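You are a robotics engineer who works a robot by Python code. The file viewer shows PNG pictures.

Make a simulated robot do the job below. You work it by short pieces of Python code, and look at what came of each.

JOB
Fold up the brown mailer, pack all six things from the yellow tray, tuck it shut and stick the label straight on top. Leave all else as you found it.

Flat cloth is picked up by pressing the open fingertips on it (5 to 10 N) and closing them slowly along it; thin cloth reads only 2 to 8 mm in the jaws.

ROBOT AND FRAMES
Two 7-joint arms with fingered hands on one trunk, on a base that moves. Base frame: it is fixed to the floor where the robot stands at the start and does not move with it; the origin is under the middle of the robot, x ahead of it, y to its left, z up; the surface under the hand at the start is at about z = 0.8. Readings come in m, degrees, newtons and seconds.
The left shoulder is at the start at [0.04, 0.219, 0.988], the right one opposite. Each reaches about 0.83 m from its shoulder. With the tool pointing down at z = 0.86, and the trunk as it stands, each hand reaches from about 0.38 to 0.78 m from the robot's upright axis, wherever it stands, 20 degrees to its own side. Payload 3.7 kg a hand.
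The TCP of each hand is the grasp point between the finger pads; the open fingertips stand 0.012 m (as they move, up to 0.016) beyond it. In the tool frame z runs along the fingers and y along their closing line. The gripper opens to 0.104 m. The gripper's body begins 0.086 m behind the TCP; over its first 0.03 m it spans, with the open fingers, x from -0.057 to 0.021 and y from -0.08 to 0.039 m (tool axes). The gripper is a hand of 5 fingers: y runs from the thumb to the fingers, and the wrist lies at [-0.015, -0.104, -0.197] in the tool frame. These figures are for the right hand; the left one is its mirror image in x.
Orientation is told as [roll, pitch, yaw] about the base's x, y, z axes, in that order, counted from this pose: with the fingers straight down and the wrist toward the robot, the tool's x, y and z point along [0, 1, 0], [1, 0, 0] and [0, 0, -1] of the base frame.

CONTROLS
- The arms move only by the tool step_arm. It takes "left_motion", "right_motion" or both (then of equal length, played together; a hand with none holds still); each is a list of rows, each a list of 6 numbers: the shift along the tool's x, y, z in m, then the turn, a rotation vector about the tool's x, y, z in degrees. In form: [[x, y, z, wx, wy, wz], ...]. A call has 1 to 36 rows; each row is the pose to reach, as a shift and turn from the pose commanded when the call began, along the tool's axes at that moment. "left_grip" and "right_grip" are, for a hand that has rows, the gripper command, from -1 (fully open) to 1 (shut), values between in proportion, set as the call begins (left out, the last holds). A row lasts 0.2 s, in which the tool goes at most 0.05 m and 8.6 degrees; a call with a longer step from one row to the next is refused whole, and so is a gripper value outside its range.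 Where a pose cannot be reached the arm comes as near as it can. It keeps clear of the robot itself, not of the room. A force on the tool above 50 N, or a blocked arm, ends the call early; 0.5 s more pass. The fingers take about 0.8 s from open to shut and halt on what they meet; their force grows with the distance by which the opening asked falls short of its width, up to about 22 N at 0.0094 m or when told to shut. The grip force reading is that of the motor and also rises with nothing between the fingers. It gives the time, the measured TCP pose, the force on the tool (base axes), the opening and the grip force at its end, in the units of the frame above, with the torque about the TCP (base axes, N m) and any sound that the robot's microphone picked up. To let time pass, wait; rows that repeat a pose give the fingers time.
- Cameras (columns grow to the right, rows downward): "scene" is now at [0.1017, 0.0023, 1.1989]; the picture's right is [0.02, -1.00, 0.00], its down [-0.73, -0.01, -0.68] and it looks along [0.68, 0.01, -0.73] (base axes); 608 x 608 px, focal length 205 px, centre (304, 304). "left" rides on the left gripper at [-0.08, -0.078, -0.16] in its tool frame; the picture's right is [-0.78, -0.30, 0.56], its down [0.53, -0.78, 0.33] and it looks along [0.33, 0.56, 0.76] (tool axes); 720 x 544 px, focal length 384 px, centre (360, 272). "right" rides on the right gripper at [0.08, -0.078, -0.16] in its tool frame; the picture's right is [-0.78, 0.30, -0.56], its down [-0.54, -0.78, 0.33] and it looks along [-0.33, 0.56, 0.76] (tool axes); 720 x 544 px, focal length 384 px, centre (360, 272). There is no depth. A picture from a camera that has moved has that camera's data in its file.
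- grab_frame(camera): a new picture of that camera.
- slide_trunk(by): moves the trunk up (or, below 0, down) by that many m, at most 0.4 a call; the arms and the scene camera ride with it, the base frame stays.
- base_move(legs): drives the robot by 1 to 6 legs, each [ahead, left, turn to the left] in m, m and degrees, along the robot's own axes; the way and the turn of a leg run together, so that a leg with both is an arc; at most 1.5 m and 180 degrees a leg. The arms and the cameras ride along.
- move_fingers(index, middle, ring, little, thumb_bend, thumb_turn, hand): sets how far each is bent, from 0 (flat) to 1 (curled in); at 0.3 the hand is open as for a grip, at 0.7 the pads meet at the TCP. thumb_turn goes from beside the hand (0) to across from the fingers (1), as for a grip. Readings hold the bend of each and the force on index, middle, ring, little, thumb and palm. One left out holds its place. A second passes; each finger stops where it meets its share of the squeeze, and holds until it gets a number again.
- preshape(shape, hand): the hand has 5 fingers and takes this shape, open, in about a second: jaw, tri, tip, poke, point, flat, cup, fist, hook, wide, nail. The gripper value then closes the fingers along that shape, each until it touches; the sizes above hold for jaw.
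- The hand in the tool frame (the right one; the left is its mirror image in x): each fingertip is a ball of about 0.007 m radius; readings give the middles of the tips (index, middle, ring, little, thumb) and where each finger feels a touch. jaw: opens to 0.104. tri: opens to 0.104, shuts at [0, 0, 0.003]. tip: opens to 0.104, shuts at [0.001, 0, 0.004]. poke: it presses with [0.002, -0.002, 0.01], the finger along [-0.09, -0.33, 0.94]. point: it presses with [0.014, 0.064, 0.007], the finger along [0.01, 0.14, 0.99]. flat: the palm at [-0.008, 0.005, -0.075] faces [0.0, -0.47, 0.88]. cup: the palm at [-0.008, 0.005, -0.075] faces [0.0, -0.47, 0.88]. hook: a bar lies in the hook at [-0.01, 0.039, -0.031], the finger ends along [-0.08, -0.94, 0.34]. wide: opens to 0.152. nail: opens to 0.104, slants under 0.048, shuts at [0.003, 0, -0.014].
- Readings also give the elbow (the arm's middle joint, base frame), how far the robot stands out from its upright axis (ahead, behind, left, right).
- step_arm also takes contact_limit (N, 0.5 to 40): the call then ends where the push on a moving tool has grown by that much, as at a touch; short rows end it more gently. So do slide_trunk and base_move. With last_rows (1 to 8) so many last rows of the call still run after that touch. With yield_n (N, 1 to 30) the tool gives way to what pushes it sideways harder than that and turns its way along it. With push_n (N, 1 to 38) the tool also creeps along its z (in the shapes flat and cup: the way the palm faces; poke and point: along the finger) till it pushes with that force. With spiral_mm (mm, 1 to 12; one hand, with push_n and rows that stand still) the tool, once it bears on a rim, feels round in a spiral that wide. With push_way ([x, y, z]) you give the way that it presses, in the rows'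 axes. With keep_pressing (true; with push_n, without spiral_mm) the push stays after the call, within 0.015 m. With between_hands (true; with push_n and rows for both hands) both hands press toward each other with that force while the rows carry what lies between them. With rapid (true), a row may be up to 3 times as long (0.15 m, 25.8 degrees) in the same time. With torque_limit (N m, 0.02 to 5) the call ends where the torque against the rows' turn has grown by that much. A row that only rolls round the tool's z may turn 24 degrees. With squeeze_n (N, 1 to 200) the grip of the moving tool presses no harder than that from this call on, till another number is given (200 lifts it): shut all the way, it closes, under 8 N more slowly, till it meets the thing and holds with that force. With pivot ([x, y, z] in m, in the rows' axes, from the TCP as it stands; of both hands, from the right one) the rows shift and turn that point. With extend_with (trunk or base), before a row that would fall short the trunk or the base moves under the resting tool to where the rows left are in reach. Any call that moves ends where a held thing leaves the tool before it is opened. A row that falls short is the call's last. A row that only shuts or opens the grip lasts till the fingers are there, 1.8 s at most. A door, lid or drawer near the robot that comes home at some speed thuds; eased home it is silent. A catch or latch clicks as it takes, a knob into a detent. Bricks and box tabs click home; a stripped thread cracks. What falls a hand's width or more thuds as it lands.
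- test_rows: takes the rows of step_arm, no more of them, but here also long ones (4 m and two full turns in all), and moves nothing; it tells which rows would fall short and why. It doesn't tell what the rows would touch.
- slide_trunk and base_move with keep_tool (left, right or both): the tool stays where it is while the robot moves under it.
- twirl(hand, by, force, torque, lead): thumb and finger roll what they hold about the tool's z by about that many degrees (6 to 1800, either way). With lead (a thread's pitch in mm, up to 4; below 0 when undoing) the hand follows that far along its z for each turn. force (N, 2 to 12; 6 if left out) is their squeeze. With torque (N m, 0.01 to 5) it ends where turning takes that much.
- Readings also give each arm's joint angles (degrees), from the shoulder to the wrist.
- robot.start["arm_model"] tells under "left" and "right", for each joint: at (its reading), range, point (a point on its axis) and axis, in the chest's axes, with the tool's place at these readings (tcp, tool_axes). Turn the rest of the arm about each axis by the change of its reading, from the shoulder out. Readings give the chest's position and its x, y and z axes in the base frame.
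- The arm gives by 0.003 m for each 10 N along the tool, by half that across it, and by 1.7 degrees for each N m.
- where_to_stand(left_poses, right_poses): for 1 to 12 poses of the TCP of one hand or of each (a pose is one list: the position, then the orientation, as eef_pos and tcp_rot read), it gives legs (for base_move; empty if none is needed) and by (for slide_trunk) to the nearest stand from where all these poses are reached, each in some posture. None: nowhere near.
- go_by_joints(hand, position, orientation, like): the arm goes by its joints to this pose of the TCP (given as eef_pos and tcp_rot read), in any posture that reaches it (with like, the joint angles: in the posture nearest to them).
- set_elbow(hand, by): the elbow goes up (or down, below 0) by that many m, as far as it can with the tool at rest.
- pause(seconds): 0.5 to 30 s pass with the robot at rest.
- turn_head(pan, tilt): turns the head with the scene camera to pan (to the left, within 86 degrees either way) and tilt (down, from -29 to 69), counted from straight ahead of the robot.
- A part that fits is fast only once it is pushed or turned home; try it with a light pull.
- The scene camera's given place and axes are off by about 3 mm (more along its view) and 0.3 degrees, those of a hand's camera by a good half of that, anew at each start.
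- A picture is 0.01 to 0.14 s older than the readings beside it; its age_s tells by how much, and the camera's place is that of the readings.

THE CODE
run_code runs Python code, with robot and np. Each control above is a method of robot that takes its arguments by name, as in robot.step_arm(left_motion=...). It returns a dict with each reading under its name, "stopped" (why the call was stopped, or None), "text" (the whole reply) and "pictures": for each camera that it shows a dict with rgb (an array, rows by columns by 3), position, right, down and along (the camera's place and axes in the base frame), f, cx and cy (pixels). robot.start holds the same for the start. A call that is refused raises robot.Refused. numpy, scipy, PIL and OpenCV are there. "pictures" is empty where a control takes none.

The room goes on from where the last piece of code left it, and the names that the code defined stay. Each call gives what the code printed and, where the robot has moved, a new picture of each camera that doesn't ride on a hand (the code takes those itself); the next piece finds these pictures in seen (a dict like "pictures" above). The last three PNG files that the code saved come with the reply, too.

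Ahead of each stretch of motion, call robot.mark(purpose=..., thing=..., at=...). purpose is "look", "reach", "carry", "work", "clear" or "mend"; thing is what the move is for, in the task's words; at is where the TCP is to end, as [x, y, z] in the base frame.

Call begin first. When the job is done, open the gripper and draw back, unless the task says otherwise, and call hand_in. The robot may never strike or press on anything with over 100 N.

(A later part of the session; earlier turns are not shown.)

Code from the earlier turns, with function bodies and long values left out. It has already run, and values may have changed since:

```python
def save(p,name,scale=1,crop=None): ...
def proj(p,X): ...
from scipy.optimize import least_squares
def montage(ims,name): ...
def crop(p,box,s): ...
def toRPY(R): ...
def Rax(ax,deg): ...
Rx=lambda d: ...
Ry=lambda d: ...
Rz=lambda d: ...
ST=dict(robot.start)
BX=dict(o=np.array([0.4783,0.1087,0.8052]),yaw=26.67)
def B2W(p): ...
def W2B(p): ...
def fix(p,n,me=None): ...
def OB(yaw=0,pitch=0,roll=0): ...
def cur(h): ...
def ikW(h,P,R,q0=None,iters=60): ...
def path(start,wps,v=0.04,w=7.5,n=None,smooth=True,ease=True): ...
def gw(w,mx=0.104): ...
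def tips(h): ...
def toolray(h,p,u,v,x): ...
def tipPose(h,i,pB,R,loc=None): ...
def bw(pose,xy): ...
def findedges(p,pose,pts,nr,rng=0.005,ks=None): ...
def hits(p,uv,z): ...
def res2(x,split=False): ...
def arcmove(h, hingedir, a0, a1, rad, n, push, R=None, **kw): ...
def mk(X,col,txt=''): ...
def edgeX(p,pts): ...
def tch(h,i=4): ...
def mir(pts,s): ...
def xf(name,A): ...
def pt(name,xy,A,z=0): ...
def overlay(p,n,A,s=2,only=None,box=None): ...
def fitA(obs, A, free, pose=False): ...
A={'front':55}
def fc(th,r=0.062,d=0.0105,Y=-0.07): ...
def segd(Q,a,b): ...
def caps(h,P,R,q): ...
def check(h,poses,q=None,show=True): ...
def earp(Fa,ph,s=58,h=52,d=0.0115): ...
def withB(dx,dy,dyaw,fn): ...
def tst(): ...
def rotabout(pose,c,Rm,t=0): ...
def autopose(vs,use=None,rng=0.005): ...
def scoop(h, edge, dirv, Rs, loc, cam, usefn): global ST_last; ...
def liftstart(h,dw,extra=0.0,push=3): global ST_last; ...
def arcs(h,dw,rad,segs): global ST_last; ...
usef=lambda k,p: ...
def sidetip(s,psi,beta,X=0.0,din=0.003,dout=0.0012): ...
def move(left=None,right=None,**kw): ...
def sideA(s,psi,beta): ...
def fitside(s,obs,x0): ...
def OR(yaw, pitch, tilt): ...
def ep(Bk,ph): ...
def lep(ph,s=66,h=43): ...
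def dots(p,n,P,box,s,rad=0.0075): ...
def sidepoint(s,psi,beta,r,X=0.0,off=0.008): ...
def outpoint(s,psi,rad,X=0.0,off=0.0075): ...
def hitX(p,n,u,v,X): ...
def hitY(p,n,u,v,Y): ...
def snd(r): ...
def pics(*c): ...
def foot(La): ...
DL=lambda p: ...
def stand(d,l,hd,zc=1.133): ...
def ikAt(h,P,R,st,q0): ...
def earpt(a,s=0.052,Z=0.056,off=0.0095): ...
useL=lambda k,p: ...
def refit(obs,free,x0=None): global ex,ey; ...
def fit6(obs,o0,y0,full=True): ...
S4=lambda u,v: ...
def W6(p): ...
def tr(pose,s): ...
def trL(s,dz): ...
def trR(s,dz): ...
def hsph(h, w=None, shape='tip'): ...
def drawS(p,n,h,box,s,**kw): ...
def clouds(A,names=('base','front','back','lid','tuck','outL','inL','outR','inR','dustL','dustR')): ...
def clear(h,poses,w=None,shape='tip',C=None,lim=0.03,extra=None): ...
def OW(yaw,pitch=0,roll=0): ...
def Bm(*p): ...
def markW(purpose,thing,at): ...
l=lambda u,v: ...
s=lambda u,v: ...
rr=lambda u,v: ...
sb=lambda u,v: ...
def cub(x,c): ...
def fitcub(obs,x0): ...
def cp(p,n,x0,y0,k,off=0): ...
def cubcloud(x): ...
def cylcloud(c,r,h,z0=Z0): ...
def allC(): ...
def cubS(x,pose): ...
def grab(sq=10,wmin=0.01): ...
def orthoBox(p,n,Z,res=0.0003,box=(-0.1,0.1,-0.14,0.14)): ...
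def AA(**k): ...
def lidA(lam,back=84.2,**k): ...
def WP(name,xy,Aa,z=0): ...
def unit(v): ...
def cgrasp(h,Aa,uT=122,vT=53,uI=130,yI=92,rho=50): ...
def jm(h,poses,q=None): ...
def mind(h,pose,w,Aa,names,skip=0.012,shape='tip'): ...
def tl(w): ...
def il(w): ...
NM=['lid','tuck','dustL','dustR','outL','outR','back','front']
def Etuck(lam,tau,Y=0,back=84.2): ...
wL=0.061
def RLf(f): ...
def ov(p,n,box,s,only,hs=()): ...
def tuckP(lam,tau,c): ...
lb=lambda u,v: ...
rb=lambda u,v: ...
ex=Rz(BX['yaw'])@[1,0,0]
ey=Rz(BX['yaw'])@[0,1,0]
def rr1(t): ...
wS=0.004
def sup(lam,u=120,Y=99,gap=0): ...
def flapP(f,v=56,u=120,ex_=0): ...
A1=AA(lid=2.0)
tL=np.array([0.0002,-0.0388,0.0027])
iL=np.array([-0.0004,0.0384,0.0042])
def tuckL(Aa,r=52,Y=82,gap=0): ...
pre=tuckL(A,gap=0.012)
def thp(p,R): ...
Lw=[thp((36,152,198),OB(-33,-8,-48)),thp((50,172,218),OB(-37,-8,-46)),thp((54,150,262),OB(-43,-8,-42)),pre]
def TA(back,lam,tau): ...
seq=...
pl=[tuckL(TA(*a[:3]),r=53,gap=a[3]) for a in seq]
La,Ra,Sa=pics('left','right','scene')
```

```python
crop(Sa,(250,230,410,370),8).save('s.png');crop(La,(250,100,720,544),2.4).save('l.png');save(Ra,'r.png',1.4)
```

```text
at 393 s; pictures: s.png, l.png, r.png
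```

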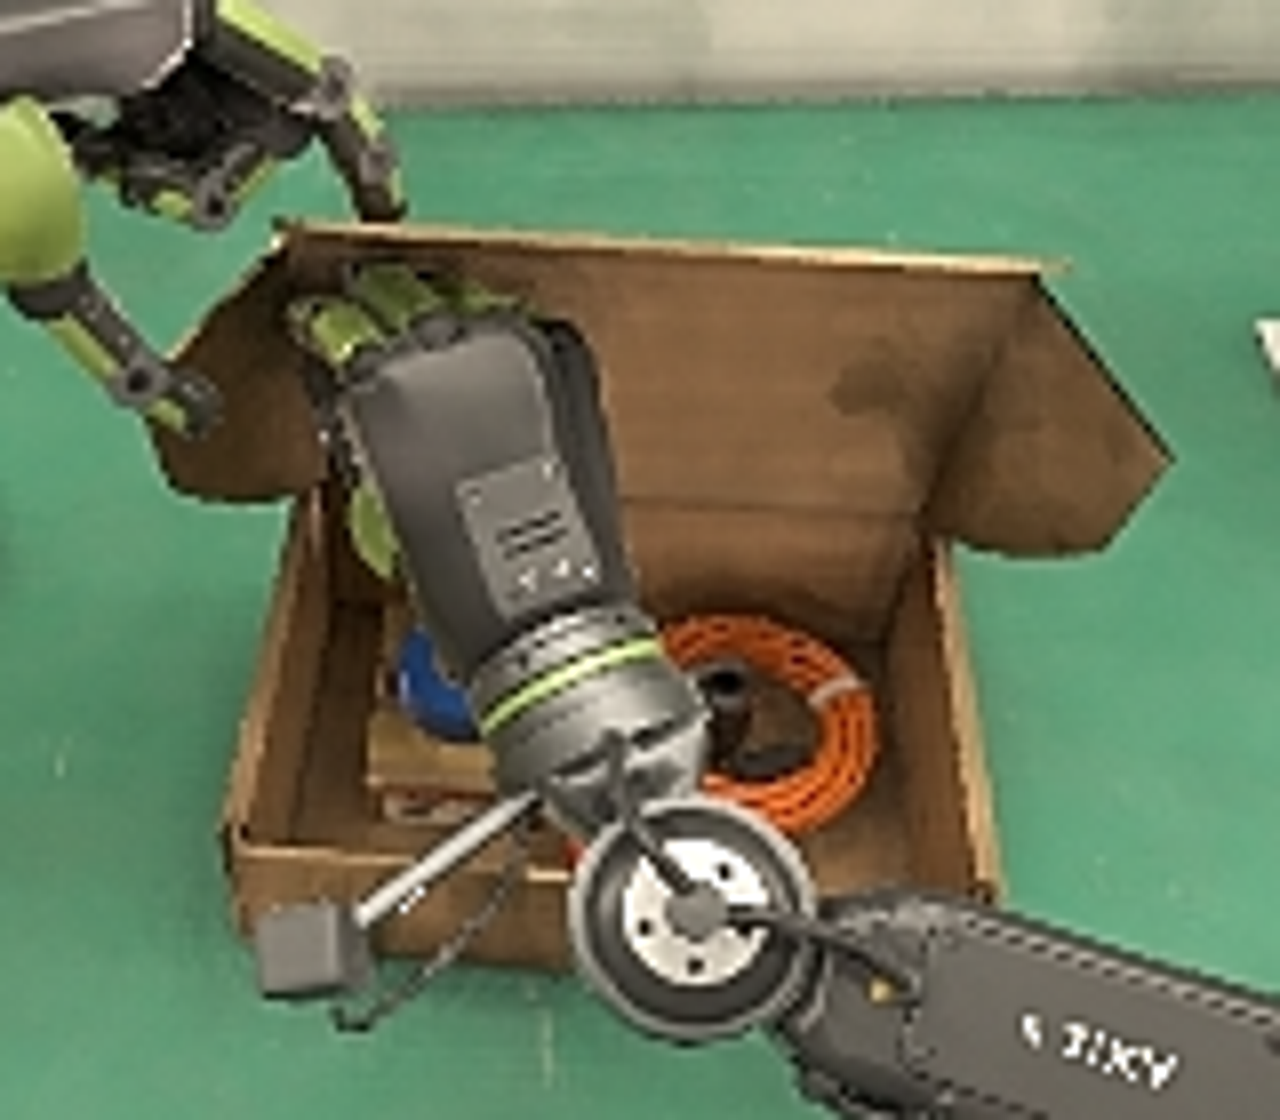

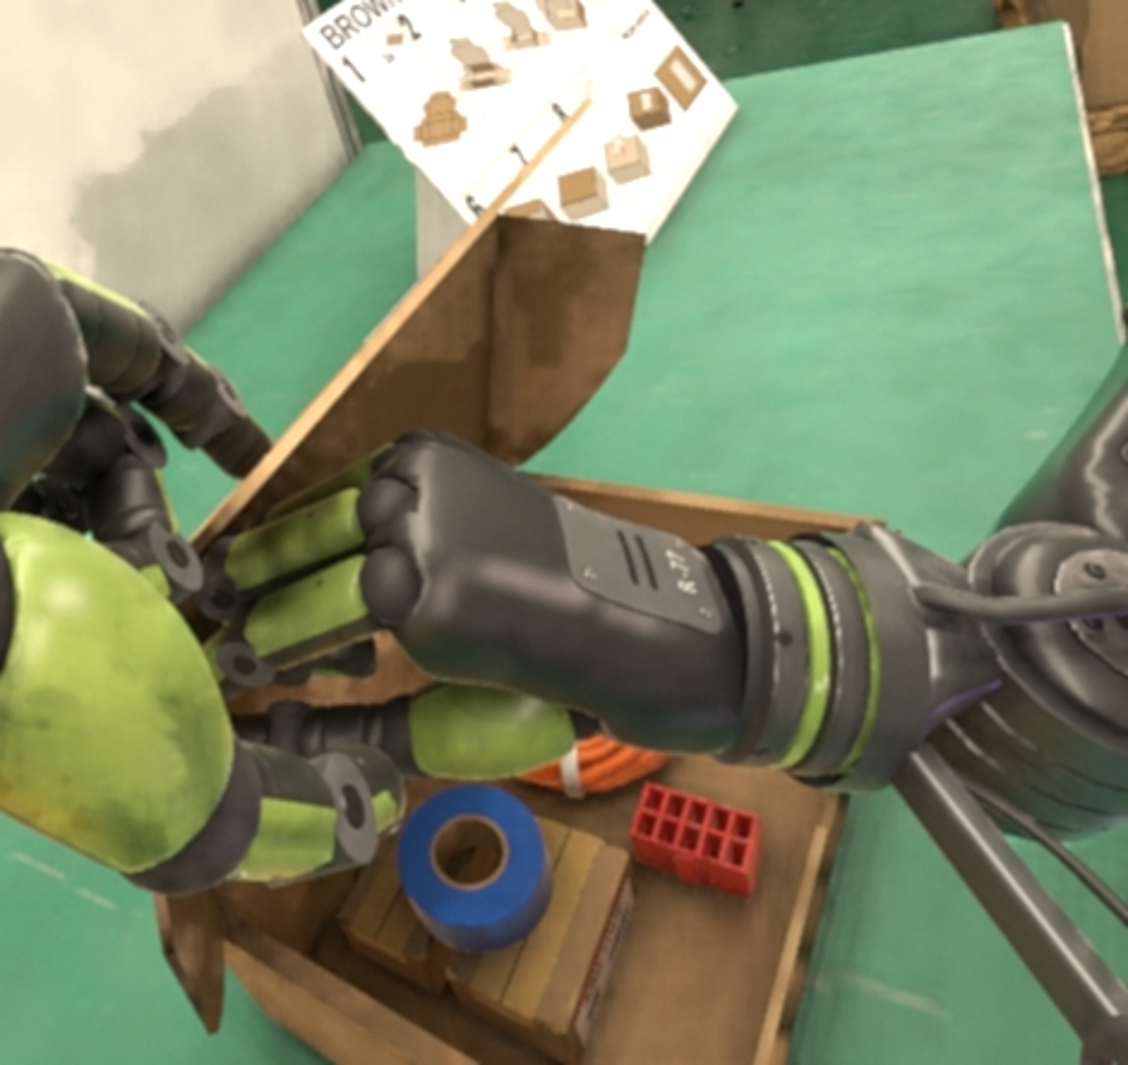

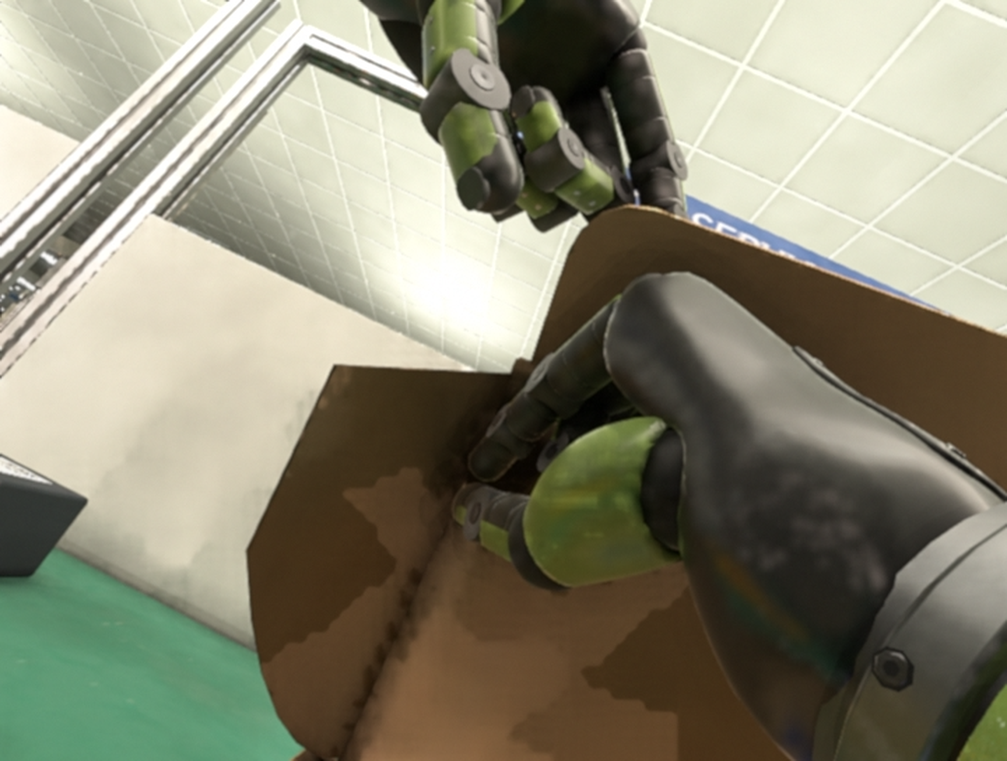

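```python
def fitF(obs,free,A0,full=True,wts={'S':3,'L':1,'R':1},zf=-0.0012):
    def parts(x):
        A2=dict(A0);A2.update(zip(free,x[6:]));Rm=Rz(x[3])@(Rx(x[4])@Ry(x[5]) if full else np.eye(3));o=x[:3]*1 if full else np.r_[x[:2],0.803]
        return A2,Rm,o
    FX={}
    def f(x):
        A2,Rm,o=parts(x);out=[]
        for p,n,k,q,u,v in obs:
            if id(p) not in FX:FX[id(p)]=fix(p,n)
            out.append((proj(FX[id(p)],o+Rm@pt(k,q,A2,zf))-[u,v])*wts[n])
        return np.concatenate(out)
    s=least_squares(f,np.r_[BX['o'],BX['yaw'],0,0,[A0.get(k,0) for k in free]],x_scale=[.001]*3+[1]*(3+len(free)),loss='soft_l1',f_scale=3)
    print('pose',np.round(s.x[:3],4),np.round(s.x[3:6],1),{k:round(float(v),1) for k,v in zip(free,s.x[6:])},np.round(s.fun).astype(int))
    return parts(s.x)+(s.x,)
s8=lambda u,v:(u/8+250,v/8+230);l8=lambda u,v:(u/2.4+250,v/2.4+100);r8=lambda u,v:(u/1.4,v/1.4)
obs=[(Sa,'S','front',(-159.5,125),*s8(235,848)),(Sa,'S','base',(84,-120.5),*s8(886,643)),(Sa,'S','base',(84,120.5),*s8(332,600)),(Sa,'S','lid',(160,-117),*s8(920,518)),(Sa,'S','dustR',(294,-183),*s8(1175,458)),(Sa,'S','dustR',(231,-183),*s8(1105,548)),(Sa,'S','lid',(323,-117),*s8(1040,268)),(Sa,'S','lid',(323,117),*s8(278,222)),(Sa,'S','dustL',(231,183),*s8(170,487)),
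(La,'L','dustR',(294,-183),*l8(644,234)),(La,'L','dustR',(231,-183),*l8(625,355)),(La,'L','dustR',(317,-117),*l8(500,217)),(La,'L','tuck',(390,-100),*l8(592,95)),(La,'L','front',(-159.5,-125),*l8(893,527)),(La,'L','dustL',(231,183),*l8(213,1033)),(La,'L','front',(-159.5,11),*l8(822,830)),
(Ra,'R','dustL',(294,183),*r8(334,365)),(Ra,'R','dustL',(231,183),*r8(247,551)),(Ra,'R','lid',(323,117),*r8(519,359)),(Ra,'R','tuck',(387,106),*r8(610,208))]
A2,Rm2,o2,x2=fitF(obs,['back','lid','tuck','dustL','dustR'],A)
for h in('left','right'):print(h,np.round((B2W(tips(h))[[0,4]]-o2)@Rm2*1000),ST[h+'_ft_force'],ST[h+'_finger forces'])
```

```text
pose [0.4151 0.1646 0.8047] [10.1  0.  -0.6] {'back': 90.1, 'lid': 16.8, 'tuck': 31.7, 'dustL': 45.7, 'dustR': 44.6} [ 0  2 -2  0 -2  4 -4  0 -1 -1 -1  0 -2  1  1  5 -1  4  2 -1  1 -4  1 -2
  0  0  1  2 -3 -2 -4 -2  1  0  1  1  1  1 -1 -1]
left [[  3.  82. 266.]
 [-49. 130. 234.]] [4.7, 1.7, 3.3] [6.1, 0.0, 0.0, 0.0, 0.1, 0.0]
right [[ 40. 111. 187.]
 [ 38. 108. 172.]] [-6.4, -4.8, -3.6] [7.4, 0.0, 0.1, 0.0, 0.0, 0.0]
at 393 s; pictures: none, as the robot has not moved
```

```python
def setB(o,yaw):
    global ex,ey
    BX['o']=np.r_[o[:2],0.803];BX['yaw']=float(yaw);ex=Rz(yaw)@[1,0,0];ey=Rz(yaw)@[0,1,0]
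setB(o2,x2[3]);A.update({k:A2[k] for k in('back','lid','tuck','dustL','dustR')})
iR=np.array(ST['right_fingertips'][0]);print(ST['right_fingertips'],np.round(toRPY(Rz(-BX['yaw'])@cur('right')[1])))
PR,RR=cur('right');tipR=PR+RR@iR;print(W2B(tipR),W2B(WP('lid',(160+121,111),A,0.007)))
for dp in(0,6,12,18):
    R=Rax(ey,-dp)@RR;p=(tipR-ey*0.01-R@iR,R)
    print(dp,[mind('right',p,wS,lidA(17,90,tuck=t),NM) for t in(32,45,55,65,75)],np.round(W2B(p[0]+R@[-0.015,-0.104,-0.197])*1000),rr1(jm('right',[p])))
```

```text
[[0.0022, 0.0041, 0.0027], [-0.0085, -0.0045, -0.0462], [-0.0252, -0.0067, -0.0564], [-0.0363, -0.008, -0.0626], [0.0004, -0.0111, 0.003]] [ -0. -76.  31.]
[0.03766395 0.11112436 0.18922225] [0.04177999 0.111      0.18717689]
0 [(5, 'lid'), (5, 'lid'), (2, 'tuck'), (-4, 'tuck'), (-11, 'tuck')] [-143.  -26.  133.] (36.8, 0.0002, [43, 27, -73, 107, -68, -47, 106])
6 [(8, 'lid'), (8, 'tuck'), (7, 'tuck'), (1, 'tuck'), (-7, 'tuck')] [-136.  -26.  114.] (40.5, 0.0, [43, 27, -74, 104, -80, -47, 113])
12 [(-2, 'front'), (-2, 'front'), (-2, 'front'), (-2, 'front'), (-2, 'tuck')] [-127.  -26.   96.] (44.6, 0.0, [43, 26, -75, 99, -90, -49, 119])
18 [(-18, 'front'), (-18, 'front'), (-18, 'front'), (-18, 'front'), (-18, 'front')] [-116.  -26.   80.] (47.0, 0.0, [43, 25, -76, 95, -99, -53, 125])
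at 393 s; pictures: none, as the robot has not moved
```

```python
PL,RLn=cur('left');al0=48.5
A3=lidA(16.9,90,tuck=31.7)
I0=PL+RLn@iL;Rm,t=xf('tuck',A3);loc=(W2B(I0)-t)@Rm;print(loc)
def tuckL2(lam,tau,r):
    Aa=lidA(lam,90,tuck=tau);R=Rax(ey,-0.4*(lam+tau-al0))@RLn
    return (WP('tuck',(323+r,loc[1]*1000),Aa,loc[2])-R@iL,R)
Rm,t=xf('lid',A3);locR=(W2B(tipR)-t)@Rm;print(locR)
r0=loc[0]*1000-323
K=[(17,38,119,0,-3,1.5),(17,46,116,0,-7,3),(17,55,110,0,-10,4),(17,64,100,0,-14,3),(16,73,90,8,-26,0),(14,83,80,22,-45,-4),(11,93,74,38,-66,-8),(8,103,72,55,-86,-10),(6,111,72,66,-100,-11),(5.5,114,72,70,-105,-11)]
pl=[];pr=[]
for lam,tau,u,n,dY,dp in K:
    Aa=lidA(lam,90,tuck=tau);pl.append(tuckL2(lam,tau,r0))
    R=Rax(ey,-dp)@RR;pr.append((WP('lid',(160+u,locR[1]*1000+dY),Aa,locR[2]+n/1000)-R@iR,R))
    print(tau,mind('left',pl[-1],wL,Aa,NM),mind('right',pr[-1],wS,Aa,NM),np.round(W2B(pr[-1][0])*1000),np.round(W2B(pl[-1][0]+pl[-1][1]@tL)*1000),end=' ')
    SL=hsph('left',wL);SR=hsph('right',wS);a_=pl[-1][0]+SL[:,:3]@pl[-1][1].T;b_=pr[-1][0]+SR[:,:3]@pr[-1][1].T
    print('hands',round((np.linalg.norm(a_[:,None]-b_[None],axis=2)-SL[:,3][:,None]-SR[:,3][None]).min()*1000))
print(rr1(jm('left',pl)),rr1(jm('right',pr)));check('right',pr)
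move(left=pl,right=pr,raw=True,test=True)
```

```text
[ 0.37717781  0.0818409  -0.00409461]
[0.28419827 0.11112436 0.01053828]
38 (11, 'tuck') (6, 'lid') [ 37. 104. 181.] [-54. 130. 228.] hands 27
46 (12, 'tuck') (7, 'lid') [ 38. 100. 178.] [-57. 130. 219.] hands 24
55 (13, 'tuck') (7, 'lid') [ 40.  97. 172.] [-58. 130. 209.] hands 23
64 (14, 'tuck') (5, 'front') [ 43.  93. 163.] [-58. 130. 198.] hands 26
73 (15, 'tuck') (10, 'front') [ 39.  81. 152.] [-54. 130. 189.] hands 30
83 (15, 'tuck') (18, 'front') [ 31.  62. 140.] [-45. 130. 181.] hands 39
93 (16, 'tuck') (24, 'tuck') [ 20.  41. 134.] [-34. 130. 174.] hands 52
103 (16, 'tuck') (24, 'tuck') [  6.  21. 133.] [-21. 130. 168.] hands 68
111 (16, 'tuck') (28, 'tuck') [ -2.   7. 134.] [-12. 130. 162.] hands 79
114 (14, 'dustL') (28, 'tuck') [ -6.   2. 135.] [ -8. 130. 159.] hands 83
(23.9, 0.0001, [37, 41, -34, 113, 77, -35, -22]) (23.2, 0.0001, [36, 46, -72, 121, -64, -47, 112])
right {'easel': (np.float64(0.324), 'fore'), 'table': (np.float64(0.046), 'fore')} [ 36.  46. -72. 121. -64. -47. 112.]
10 rows: every row is in reach
left fingertips at the last pose, as now bent (base frame): [[0.42, 0.247, 1.011], [0.38, 0.299, 1.02], [0.385, 0.316, 1.025], [0.389, 0.328, 1.03], [0.383, 0.29, 0.959]]
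right fingertips at the last pose, as now bent (base frame): [[0.417, 0.172, 0.946], [0.383, 0.129, 0.953], [0.386, 0.111, 0.952], [0.389, 0.099, 0.952], [0.409, 0.166, 0.928]]
at 393 s; pictures: scene
```

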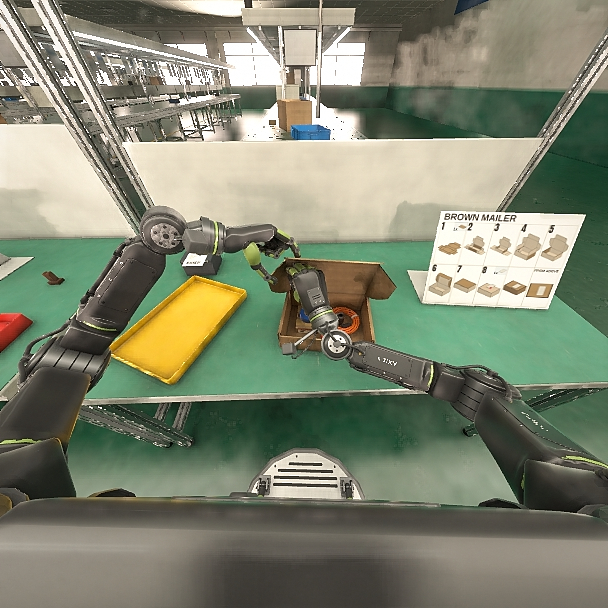

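```python
markW('work','brown mailer tuck flap',pl[-1][0])
move(left=pl[:4],right=pr[:4],raw=True)
print(ST['left_touch'],ST['right_touch'])
A.update(lidA(17,90,tuck=68))
La,Ra,Sa=pics('left','right','scene');montage([ov(La,'L',(200,0,720,544),1.6,['lid','tuck','dustL','dustR'],('left','right')),ov(Sa,'S',(250,210,400,370),5.4,['lid','tuck','dustL','dustR','front'])],'m.png')
```

```text
left_touch : [[0.0003, 0.0316, 0.0077], None, None, None, None]
   right_touch : [[-0.0047, 0.0157, 0.0123], None, None, None, None]
   left joints allow a turn about the tool's z of : [180.0, -150.0]
   right joints allow a turn about the tool's z of : [100.0, -140.0]
L t=394.7 B [-38.1 105.6 221.5] rpy [ -9.6 -35.1 -49. ] F [ 1.7 -1.3  3.7] w 0.0605 ff [4.3, 0.0, 0.1, 0.0, 0.0, 0.0]
R t=394.7 B [ 42.6  92.3 164.8] rpy [ -8.6 -78.7  39.2] F [-2.3  0.  -0.3] w 0.0058 ff [2.5, 0.0, 0.0, 0.0, 0.0, 0.0]
[[0.0003, 0.0316, 0.0077], None, None, None, None] [[-0.0047, 0.0157, 0.0123], None, None, None, None]
at 395 s; pictures: scene, m.png
```

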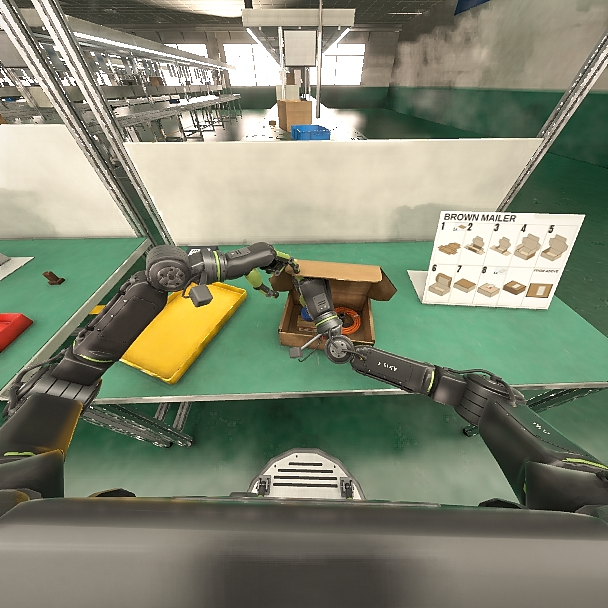

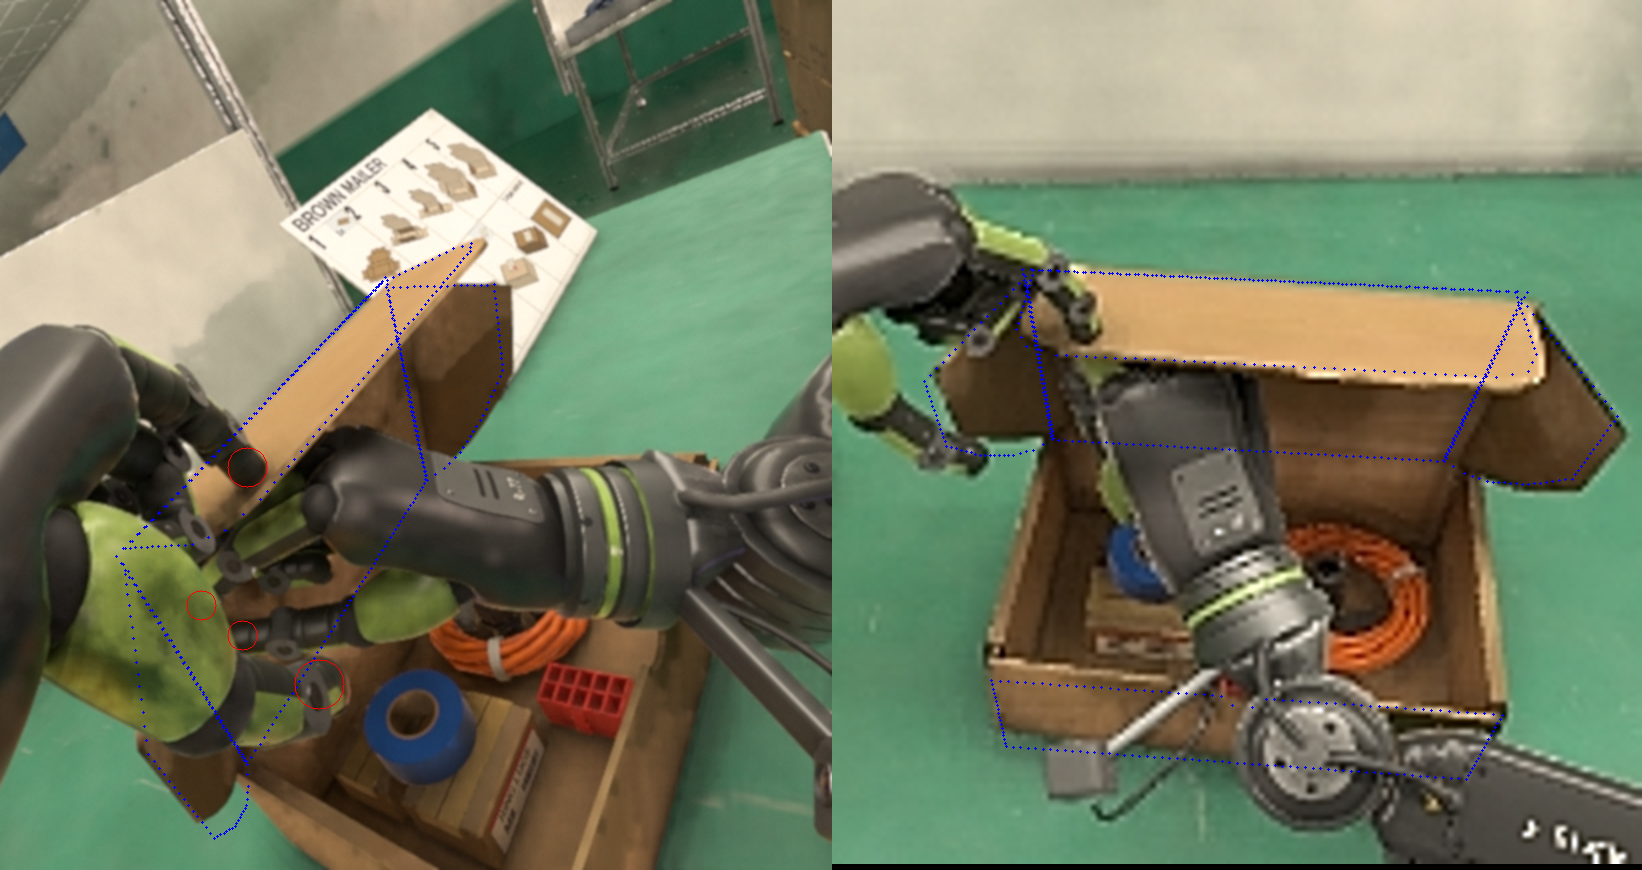

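```python
s5=lambda u,v:((u-832)/5.4+250,v/5.4+210);l6=lambda u,v:(u/1.6+200,v/1.6)
obs=[(Sa,'S','front',(-159.5,125),*s5(992,660)),(Sa,'S','front',(-159.5,-125),*s5(1503,722)),(Sa,'S','base',(-85,128),*s5(1000,722)),(Sa,'S','dustR',(294,-183),*s5(1630,435)),(Sa,'S','dustR',(231,-183),*s5(1583,488)),(Sa,'S','lid',(323,-117),*s5(1542,303)),(Sa,'S','base',(84,-120.5),*s5(1440,542)),(Sa,'S','tuck',(387,-106),*s5(1540,378)),
(La,'L','dustR',(294,-183),*l6(511,286)),(La,'L','dustR',(231,-183),*l6(512,372)),(La,'L','tuck',(390,-100),*l6(485,241)),(La,'L','front',(-159.5,-125),*l6(718,463)),(La,'L','dustL',(231,183),*l6(200,820))]
A2,Rm2,o2,x2=fitF(obs,['lid','tuck','dustL','dustR'],A,full=False)
setB(o2,x2[3]);A.update(A2)
PL,RLn=cur('left');Rm,t=xf('tuck',A);loc=(W2B(PL+RLn@np.array(ST['left_fingertips'][0]))-t)@Rm;print(loc)
PR,RR=cur('right');iR=np.array(ST['right_fingertips'][0]);Rm,t=xf('lid',A);locR=(W2B(PR+RR@iR)-t)@Rm;print(locR)
```

```text
pose [0.4222 0.1619 0.7791] [ 6.8 51.5 -0.9] {'lid': 19.7, 'tuck': 63.5, 'dustL': 44.3, 'dustR': 44.7} [ 1  0 -2 -2  2  2 -1 -1  0  1 -1  1  0  2 -2  1  0 -2  1 -2 -1 -1 -1 -3
  0 -1]
[ 0.38513102  0.08298831 -0.00614798]
[0.27418013 0.10269053 0.00916633]
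at 395 s; pictures: none, as the robot has not moved
```

```python
al0=A['lid']+A['tuck'];iL=np.array(ST['left_fingertips'][0]);loc[2]=-0.007
K=[(19.5,72,59,108,6,-8,-1),(18,82,56,92,20,-26,-4),(15,92,53,80,38,-48,-8),(11.5,102,51,75,54,-70,-10),(8,110,49,74,68,-88,-11),(7,113,48,74,72,-94,-11)]
pl=[];pr=[]
for lam,tau,r_,u,n,dY,dp in K:
    Aa=lidA(lam,90,tuck=tau);pl.append(tuckL2(lam,tau,r_))
    R=Rax(ey,-dp)@RR;pr.append((WP('lid',(160+u,locR[1]*1000+dY),Aa,locR[2]+n/1000)-R@iR,R))
    print(tau,mind('left',pl[-1],wL,Aa,NM),mind('right',pr[-1],wS,Aa,NM),np.round(W2B(pr[-1][0])*1000),np.round(W2B(pl[-1][0]+pl[-1][1]@tL)*1000))
check('right',pr)
markW('work','brown mailer tuck flap',pl[-1][0])
move(left=pl,right=pr,raw=True)
print(ST['left_touch'])
A.update(lidA(7,90,tuck=113))
La,Ra,Sa=pics('left','right','scene');montage([ov(La,'L',(200,0,720,544),1.6,['lid','tuck','dustL','dustR'],('left','right')),ov(Sa,'S',(250,210,400,370),5.4,['lid','tuck','dustL','dustR','front'])],'m.png');save(Ra,'r.png',1.4)
```

```text
72 (19, 'tuck') (11, 'front') [ 27.  90. 157.] [-67. 128. 187.]
82 (19, 'tuck') (12, 'front') [ 20.  72. 139.] [-57. 128. 178.]
92 (19, 'tuck') (13, 'front') [  9.  50. 127.] [-43. 128. 172.]
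102 (19, 'tuck') (20, 'front') [ -2.  28. 123.] [-28. 128. 168.]
110 (19, 'tuck') (30, 'front') [-12.  10. 125.] [-13. 128. 166.]
113 (19, 'tuck') (33, 'front') [-14.   4. 126.] [ -8. 128. 165.]
right {'easel': (np.float64(0.325), 'fore'), 'table': (np.float64(0.035), 'fore')} [ 34.  45. -73. 118. -73. -48. 118.]
   left_touch : [[0.0047, 0.0388, 0.0094], None, None, None, None]
   left joints allow a turn about the tool's z of : [180.0, -110.0]
   right joints allow a turn about the tool's z of : [140.0, -290.0]
L t=396.5 B [  4.3 107.7 194.4] rpy [  5.  -44.6 -55.1] F [-1.1 -0.1  3.3] w 0.0628 ff [3.8, 0.0, 0.1, 0.0, 0.1, 0.0]
R t=396.5 B [-13.4   5.3 125. ] rpy [ 13.1 -69.1  21.2] F [ 0.6 -0.2  0. ] w 0.0047 ff [0.0, 0.0, 0.1, 0.0, 0.0, 0.1]
[[0.0047, 0.0388, 0.0094], None, None, None, None]
at 396 s; pictures: scene, m.png, r.png
```

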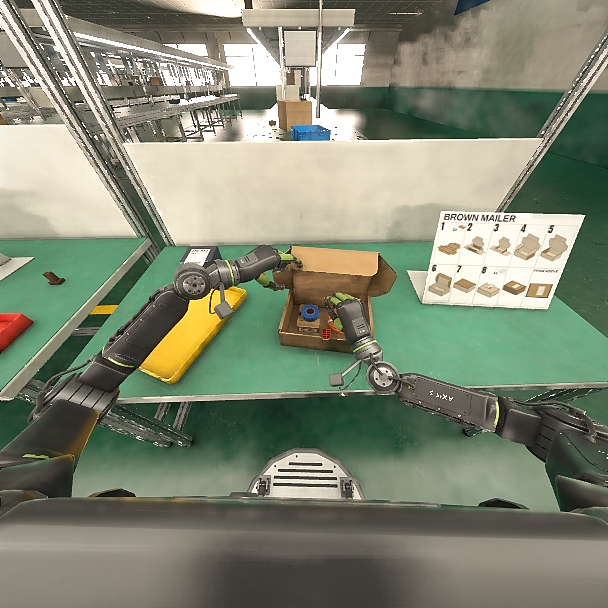

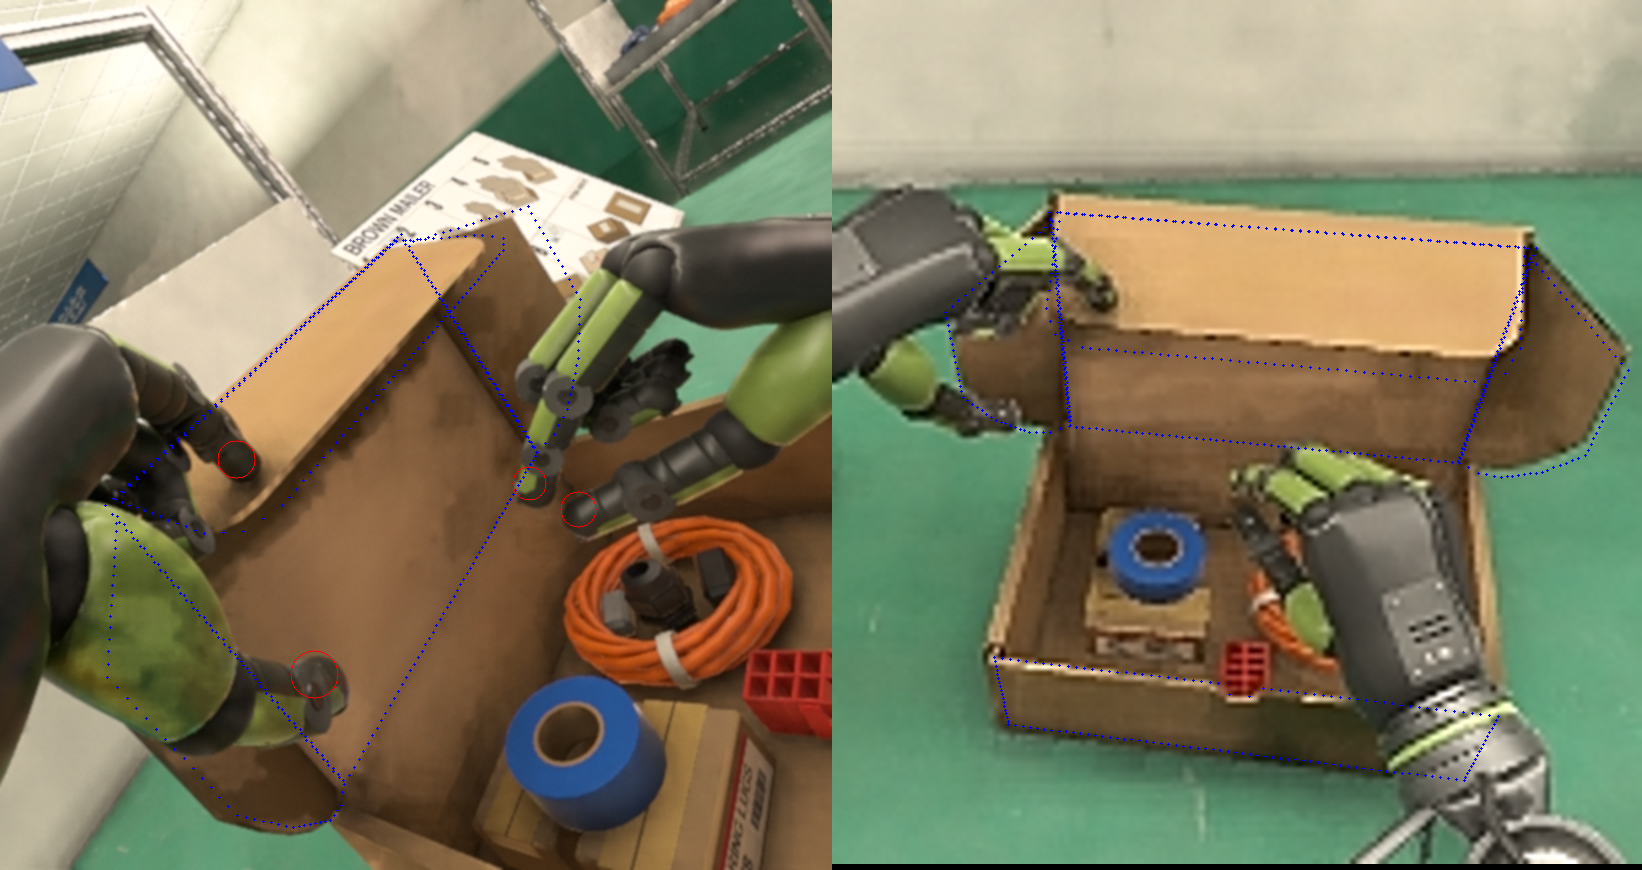

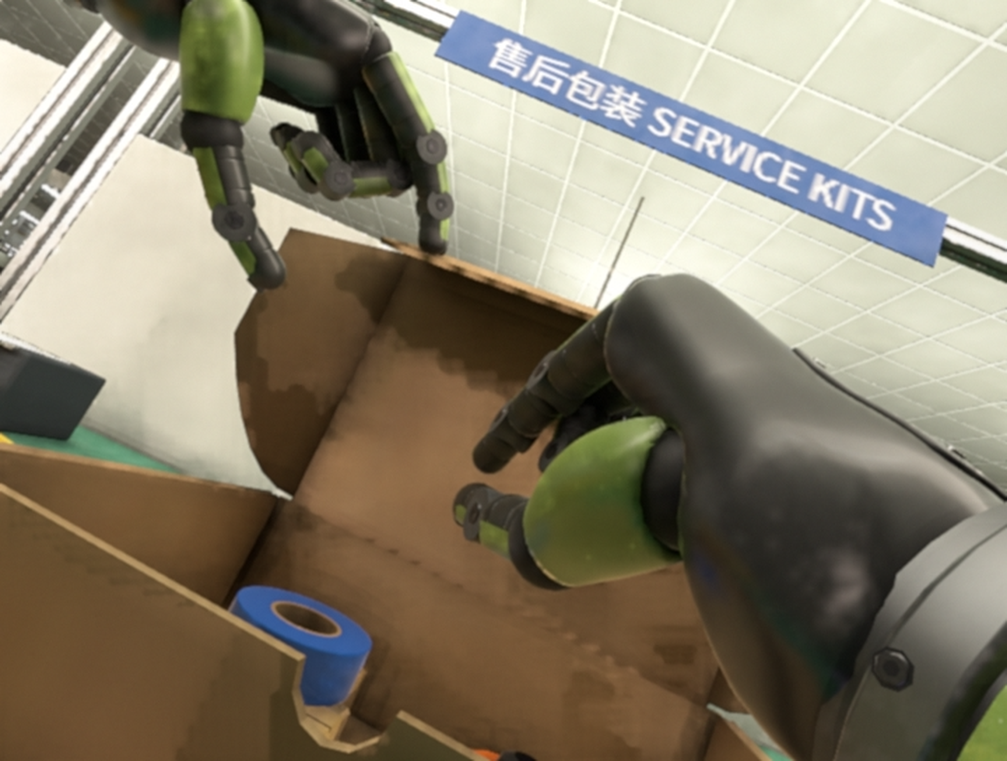

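```python
obs=[(Sa,'S','front',(-159.5,125),*s5(992,660)),(Sa,'S','base',(-85,128),*s5(1002,722)),(Sa,'S','dustR',(294,-183),*s5(1629,350)),(Sa,'S','dustR',(231,-183),*s5(1590,440)),(Sa,'S','lid',(323,-117),*s5(1533,234)),(Sa,'S','lid',(323,117),*s5(1054,197)),(Sa,'S','base',(84,120.5),*s5(1068,507)),(Sa,'S','tuck',(387,-106),*s5(1515,347)),
(La,'L','tuck',(390,-100),*l6(484,243)),(La,'L','lid',(160,117),*l6(334,795)),(La,'L','dustL',(231,183),*l6(212,817)),
(Ra,'R','dustL',(294,183),*r8(291,228)),(Ra,'R','dustL',(231,183),*r8(234,335)),(Ra,'R','lid',(160,117),*r8(290,497)),(Ra,'R','lid',(160,-117),*r8(707,706)),(Ra,'R','front',(-159.5,11),*r8(302,656)),(Ra,'R','front',(-159.5,-11),*r8(399,714))]
A2,Rm2,o2,x2=fitF(obs,['back','lid','tuck','dustL','dustR'],A,full=False)
setB(o2,x2[3]);A.update(A2)
iL=np.array([-0.0004,0.0384,0.0042]);mir=np.array([-1,1,1]);TT={'left':tL,'right':tL*mir};II={'left':iL,'right':iL*mir}
Ar=AA(back=89,lid=6,tuck=55,dustL=45,dustR=45)
def flapQ(h,f,Aa,v=53,u=120,gap=0,rho=50):
    sg=1 if h=='left' else -1;fl='dustL' if sg>0 else 'dustR'
    T,I,RCh=cgrasp(h,{**Aa,fl:92},rho=rho,yI=86,uI=u+10,vT=v,uT=u)
    R=Rz(-sg*0.11*max(0,92-f))@RCh
    return (WP(fl,(160+u,sg*(117+v)),{**Aa,fl:f},-0.0105-gap)-R@TT[h],R)
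preL=flapQ('left',45,Ar,gap=0.014);preR=flapQ('right',45,Ar,gap=0.014)
for p in(preL,preR):print(np.round(W2B(p[0])*1000),np.round(toRPY(Rz(-BX['yaw'])@p[1])))
def ip(p,R): return (Bm(*p)-R@iL,R)
print(np.round(tips('left')*1000)[[0,4]])
Lw=[ip((10,88,250),OB(-52,-36,-8)),ip((30,108,283),OB(-46,-22,-25)),ip((75,146,262),OB(-38,-12,-42)),(preL[0]+ey*0.014-ex*0.008+[0,0,0.012],preL[1]),preL]
Rw=[(Bm(-28,-40,168),OB(24,-56,16)),(Bm(-30,-140,198),OB(28,-32,32)),(Bm(15,-192,205),OB(31,-14,45)),(preR[0]-ey*0.02-ex*0.012,preR[1]),preR]
pl=path(cur('left'),Lw,v=0.03);pr=path(cur('right'),Rw,v=0.035);N=max(len(pl),len(pr));pl=path(cur('left'),Lw,n=N);pr=path(cur('right'),Rw,n=N)
Cr=clouds(Ar);clear('left',pl[4:],wL,C=Cr);clear('right',pr,wL,C=Cr);clear('right',pr[:3],wL);check('right',pr);print(rr1(jm('left',pl)),rr1(jm('right',pr)))
move(left=pl,right=pr,raw=True,test=True)
```

```text
pose [0.4227 0.1637 0.8262] [6.7 6.7 1.6] {'back': 88.4, 'lid': 5.8, 'tuck': 110.3, 'dustL': 42.2, 'dustR': 41.5} [-1 -1 -1  1  0 -1 -1  0 -1 -1 -2  0 -1  0 -6  2 -1 -1  2 -6  0 -1 -1  1
 -1 -1  2  4 -1  1  1  2  0 -1]
[ 86. 150. 202.] [-47. -12. -37.]
[  86. -150.  202.] [ 47. -12.  37.]
[[ 21.  83. 219.]
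 [-11. 127. 165.]]
left {'tuck': (-2, 'row0', (-1, 38, 3)), 'lid': (24, 'row6', (-1, 38, 3)), 'dustL': (13, 'row8', (0, -38, 2))}
right {'dustR': (4, 'row8', (1, 38, 3)), 'lid': (29, 'row11', (1, 38, 3))}
right {'tuck': (11, 'row2', (1, 38, 3))}
right {'easel': (np.float64(0.129), 'palm'), 'table': (np.float64(0.072), 'fore')} [ 109.   47. -133.   66.    9.   56.  133.]
(32.2, 0.0001, [72, 19, -40, 41, 108, -82, -21]) (3.0, 0.0002, [109, 47, -133, 66, 9, 56, 133])
13 rows: every row is in reach
left fingertips at the last pose, as now bent (base frame): [[0.523, 0.301, 1.006], [0.505, 0.362, 1.025], [0.512, 0.378, 1.019], [0.518, 0.389, 1.015], [0.458, 0.34, 0.992]]
right fingertips at the last pose, as now bent (base frame): [[0.531, 0.035, 1.004], [0.548, -0.01, 1.028], [0.559, -0.024, 1.021], [0.567, -0.032, 1.017], [0.518, 0.021, 1.0]]
at 396 s; pictures: scene
```

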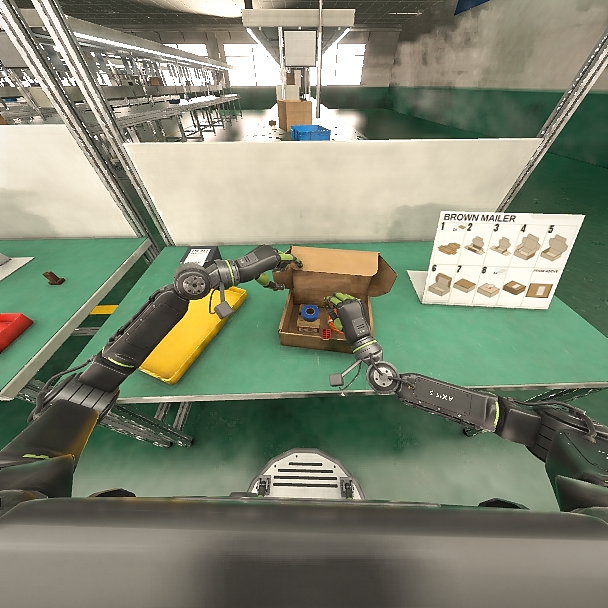

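```python
Lw=[ip((8,88,252),OB(-52,-36,-8)),ip((24,112,287),OB(-46,-22,-25)),ip((72,150,264),OB(-38,-12,-42)),(preL[0]+ey*0.014-ex*0.008+[0,0,0.012],preL[1]),preL]
Rw=[(Bm(-32,-25,158),OB(12,-52,5)),(Bm(-42,-95,185),OB(12,-27,3)),(Bm(-30,-178,205),OB(24,-14,20)),(Bm(35,-205,207),OB(33,-12,40)),(preR[0]-ey*0.022-ex*0.008,preR[1]),preR]
pr=path(cur('right'),Rw,v=0.038);N=len(pr);pl=path(cur('left'),Lw,n=N)
clear('left',pl[6:],wL,C=Cr);clear('right',pr,wL,C=Cr);clear('right',pr[:4],wL);check('right',pr);print(N,rr1(jm('left',pl)),rr1(jm('right',pr)))
q=ST['right_joint angles']
for P_,R_ in pr:
    q,e,el=ikW('right',P_,R_,q);print(np.round(q).astype(int),end=' ')
move(left=pl,right=pr,raw=True,test=True)
```

```text
left {'tuck': (5, 'row0', (-1, 38, 3)), 'lid': (27, 'row8', (-1, 38, 3)), 'dustL': (13, 'row10', (0, -38, 2))}
right {'dustR': (7, 'row11', (1, 38, 3)), 'lid': (30, 'row16', (1, 38, 3))}
right {'tuck': (17, 'row3', (2, 40, -4))}
right {'easel': (np.float64(0.127), 'palm'), 'table': (np.float64(0.062), 'fore'), 'ik': np.float64(0.01)} [ 74.  51. -67.  66. 137. -64. -19.]
17 (32.3, 0.0002, [72, 19, -40, 41, 108, -82, -21]) (3.0, 0.0105, [74, 51, -67, 66, 137, -64, -19])
[ 33  45 -72 122 -64 -51 108] [ 34  44 -71 128 -50 -58  94] [ 36  43 -70 133 -40 -67  84] [ 39  42 -68 137 -29 -76  77] [ 43  44 -64 141 -14 -80  73] [ 56  49 -67 141   3 -82  76] [ 68  55 -71 141  21 -81  78] [ 73  65 -72 141  33 -69  75] [ 74  75 -70 138  46 -55  66] [ 75  80 -70 131  66 -45  50] [ 76  82 -70 124  86 -42  32] [ 75  81 -70 115 104 -42  14] [ 73  77 -69 103 120 -46  -1] [ 72  71 -67  90 131 -53 -12] [ 72  63 -67  77 136 -61 -18] [ 73  53 -67  66 138 -65 -20] [ 74  51 -67  66 137 -64 -19] 17 rows: every row is in reach
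left fingertips at the last pose, as now bent (base frame): [[0.523, 0.301, 1.006], [0.505, 0.362, 1.025], [0.512, 0.378, 1.019], [0.518, 0.389, 1.015], [0.458, 0.34, 0.992]]
right fingertips at the last pose, as now bent (base frame): [[0.531, 0.035, 1.004], [0.548, -0.01, 1.028], [0.559, -0.024, 1.021], [0.567, -0.032, 1.017], [0.518, 0.021, 1.0]]
at 396 s; pictures: scene
```

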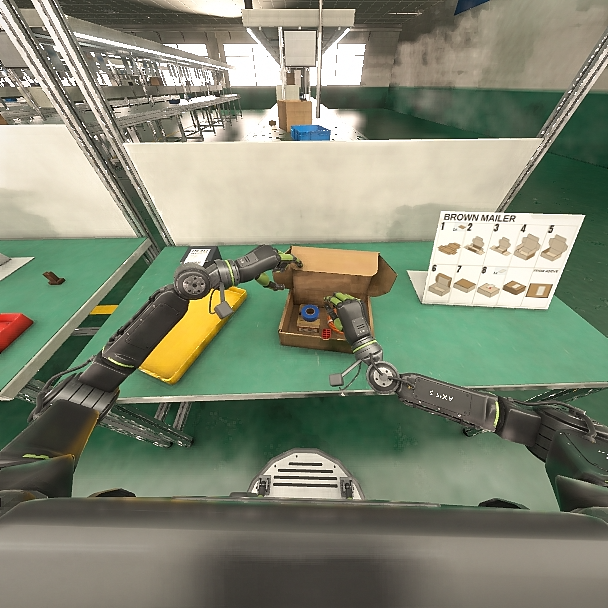

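```python
Rw=[(Bm(-28,-25,156),OB(17,-54,6)),(Bm(-33,-98,180),OB(20,-32,5)),(Bm(-28,-186,203),OB(27,-16,21)),(Bm(37,-213,207),OB(33,-12,40)),(preR[0]-ey*0.024-ex*0.006,preR[1]),preR]
pr=path(cur('right'),Rw,v=0.038);N=len(pr);pl=path(cur('left'),Lw,n=N-3);pl+=[pl[-1]]*3
clear('right',pr,wL,C=Cr);clear('right',pr[:3],wL);print(N,rr1(jm('right',pr)))
r=move(left=pl,right=pr,raw=True,test=True)
if 'every row' in r['text']:
    markW('reach','brown mailer dust flaps',preR[0])
    move(left=pl,right=pr,raw=True,rg=gw(0.0625))
    A.update(Ar);print(ST['right_joint angles'],ST['right_fingertips'],ST['left_fingertips'])
    La,Ra,Sa=pics('left','right','scene');montage([ov(La,'L',(200,0,720,544),1.7,['lid','tuck','dustL','dustR'],('left','right')),ov(Ra,'R',(0,0,520,544),1.7,['lid','tuck','dustL','dustR'],('left','right'))],'m.png');ov(Sa,'S',(250,210,410,370),6,['lid','tuck','dustL','dustR','front']).save('s.png')
```

```text
right {'dustR': (12, 'row9', (1, 38, 3)), 'lid': (30, 'row14', (1, 38, 3))}
right {'tuck': (17, 'row2', (2, 40, -4))}
15 (3.0, 0.0026, [72, 51, -64, 66, 134, -65, -18])
15 rows: every row is in reach
left fingertips at the last pose, as now bent (base frame): [[0.523, 0.301, 1.006], [0.505, 0.362, 1.025], [0.512, 0.378, 1.019], [0.518, 0.389, 1.015], [0.458, 0.34, 0.992]]
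right fingertips at the last pose, as now bent (base frame): [[0.531, 0.035, 1.004], [0.548, -0.01, 1.028], [0.559, -0.024, 1.021], [0.567, -0.032, 1.017], [0.518, 0.021, 1.0]]
   left joints allow a turn about the tool's z of : [10.0, -110.0]
   right joints allow a turn about the tool's z of : [140.0, -40.0]
L t=400.6 B [ 87.7 149.6 197.7] rpy [-47.2 -11.2 -37.4] F [1.1 0.5 0.5] w 0.0627 ff [0.0, 0.1, 0.0, 0.1, 0.0, 0.0]
R t=400.6 B [  85.5 -150.1  200.2] rpy [ 47.6 -12.   37.3] F [-0.7 -0.  -0.1] w 0.062 ff [0.0, 0.1, 0.1, 0.0, 0.0, 0.2]
[70.8, 50.8, -60.7, 66.3, 132.8, -65.7, -17.0] [[0.0002, 0.0381, 0.005], [-0.0085, -0.0045, -0.0462], [-0.0252, -0.0067, -0.0564], [-0.0363, -0.008, -0.0626], [-0.0004, -0.0395, 0.0034]] [[0.0008, 0.0377, 0.0034], [0.0096, -0.0033, -0.0471], [0.0253, -0.007, -0.0566], [0.0371, -0.0089, -0.0618], [-0.0003, -0.0387, 0.003]]
at 401 s; pictures: scene, m.png, s.png
```

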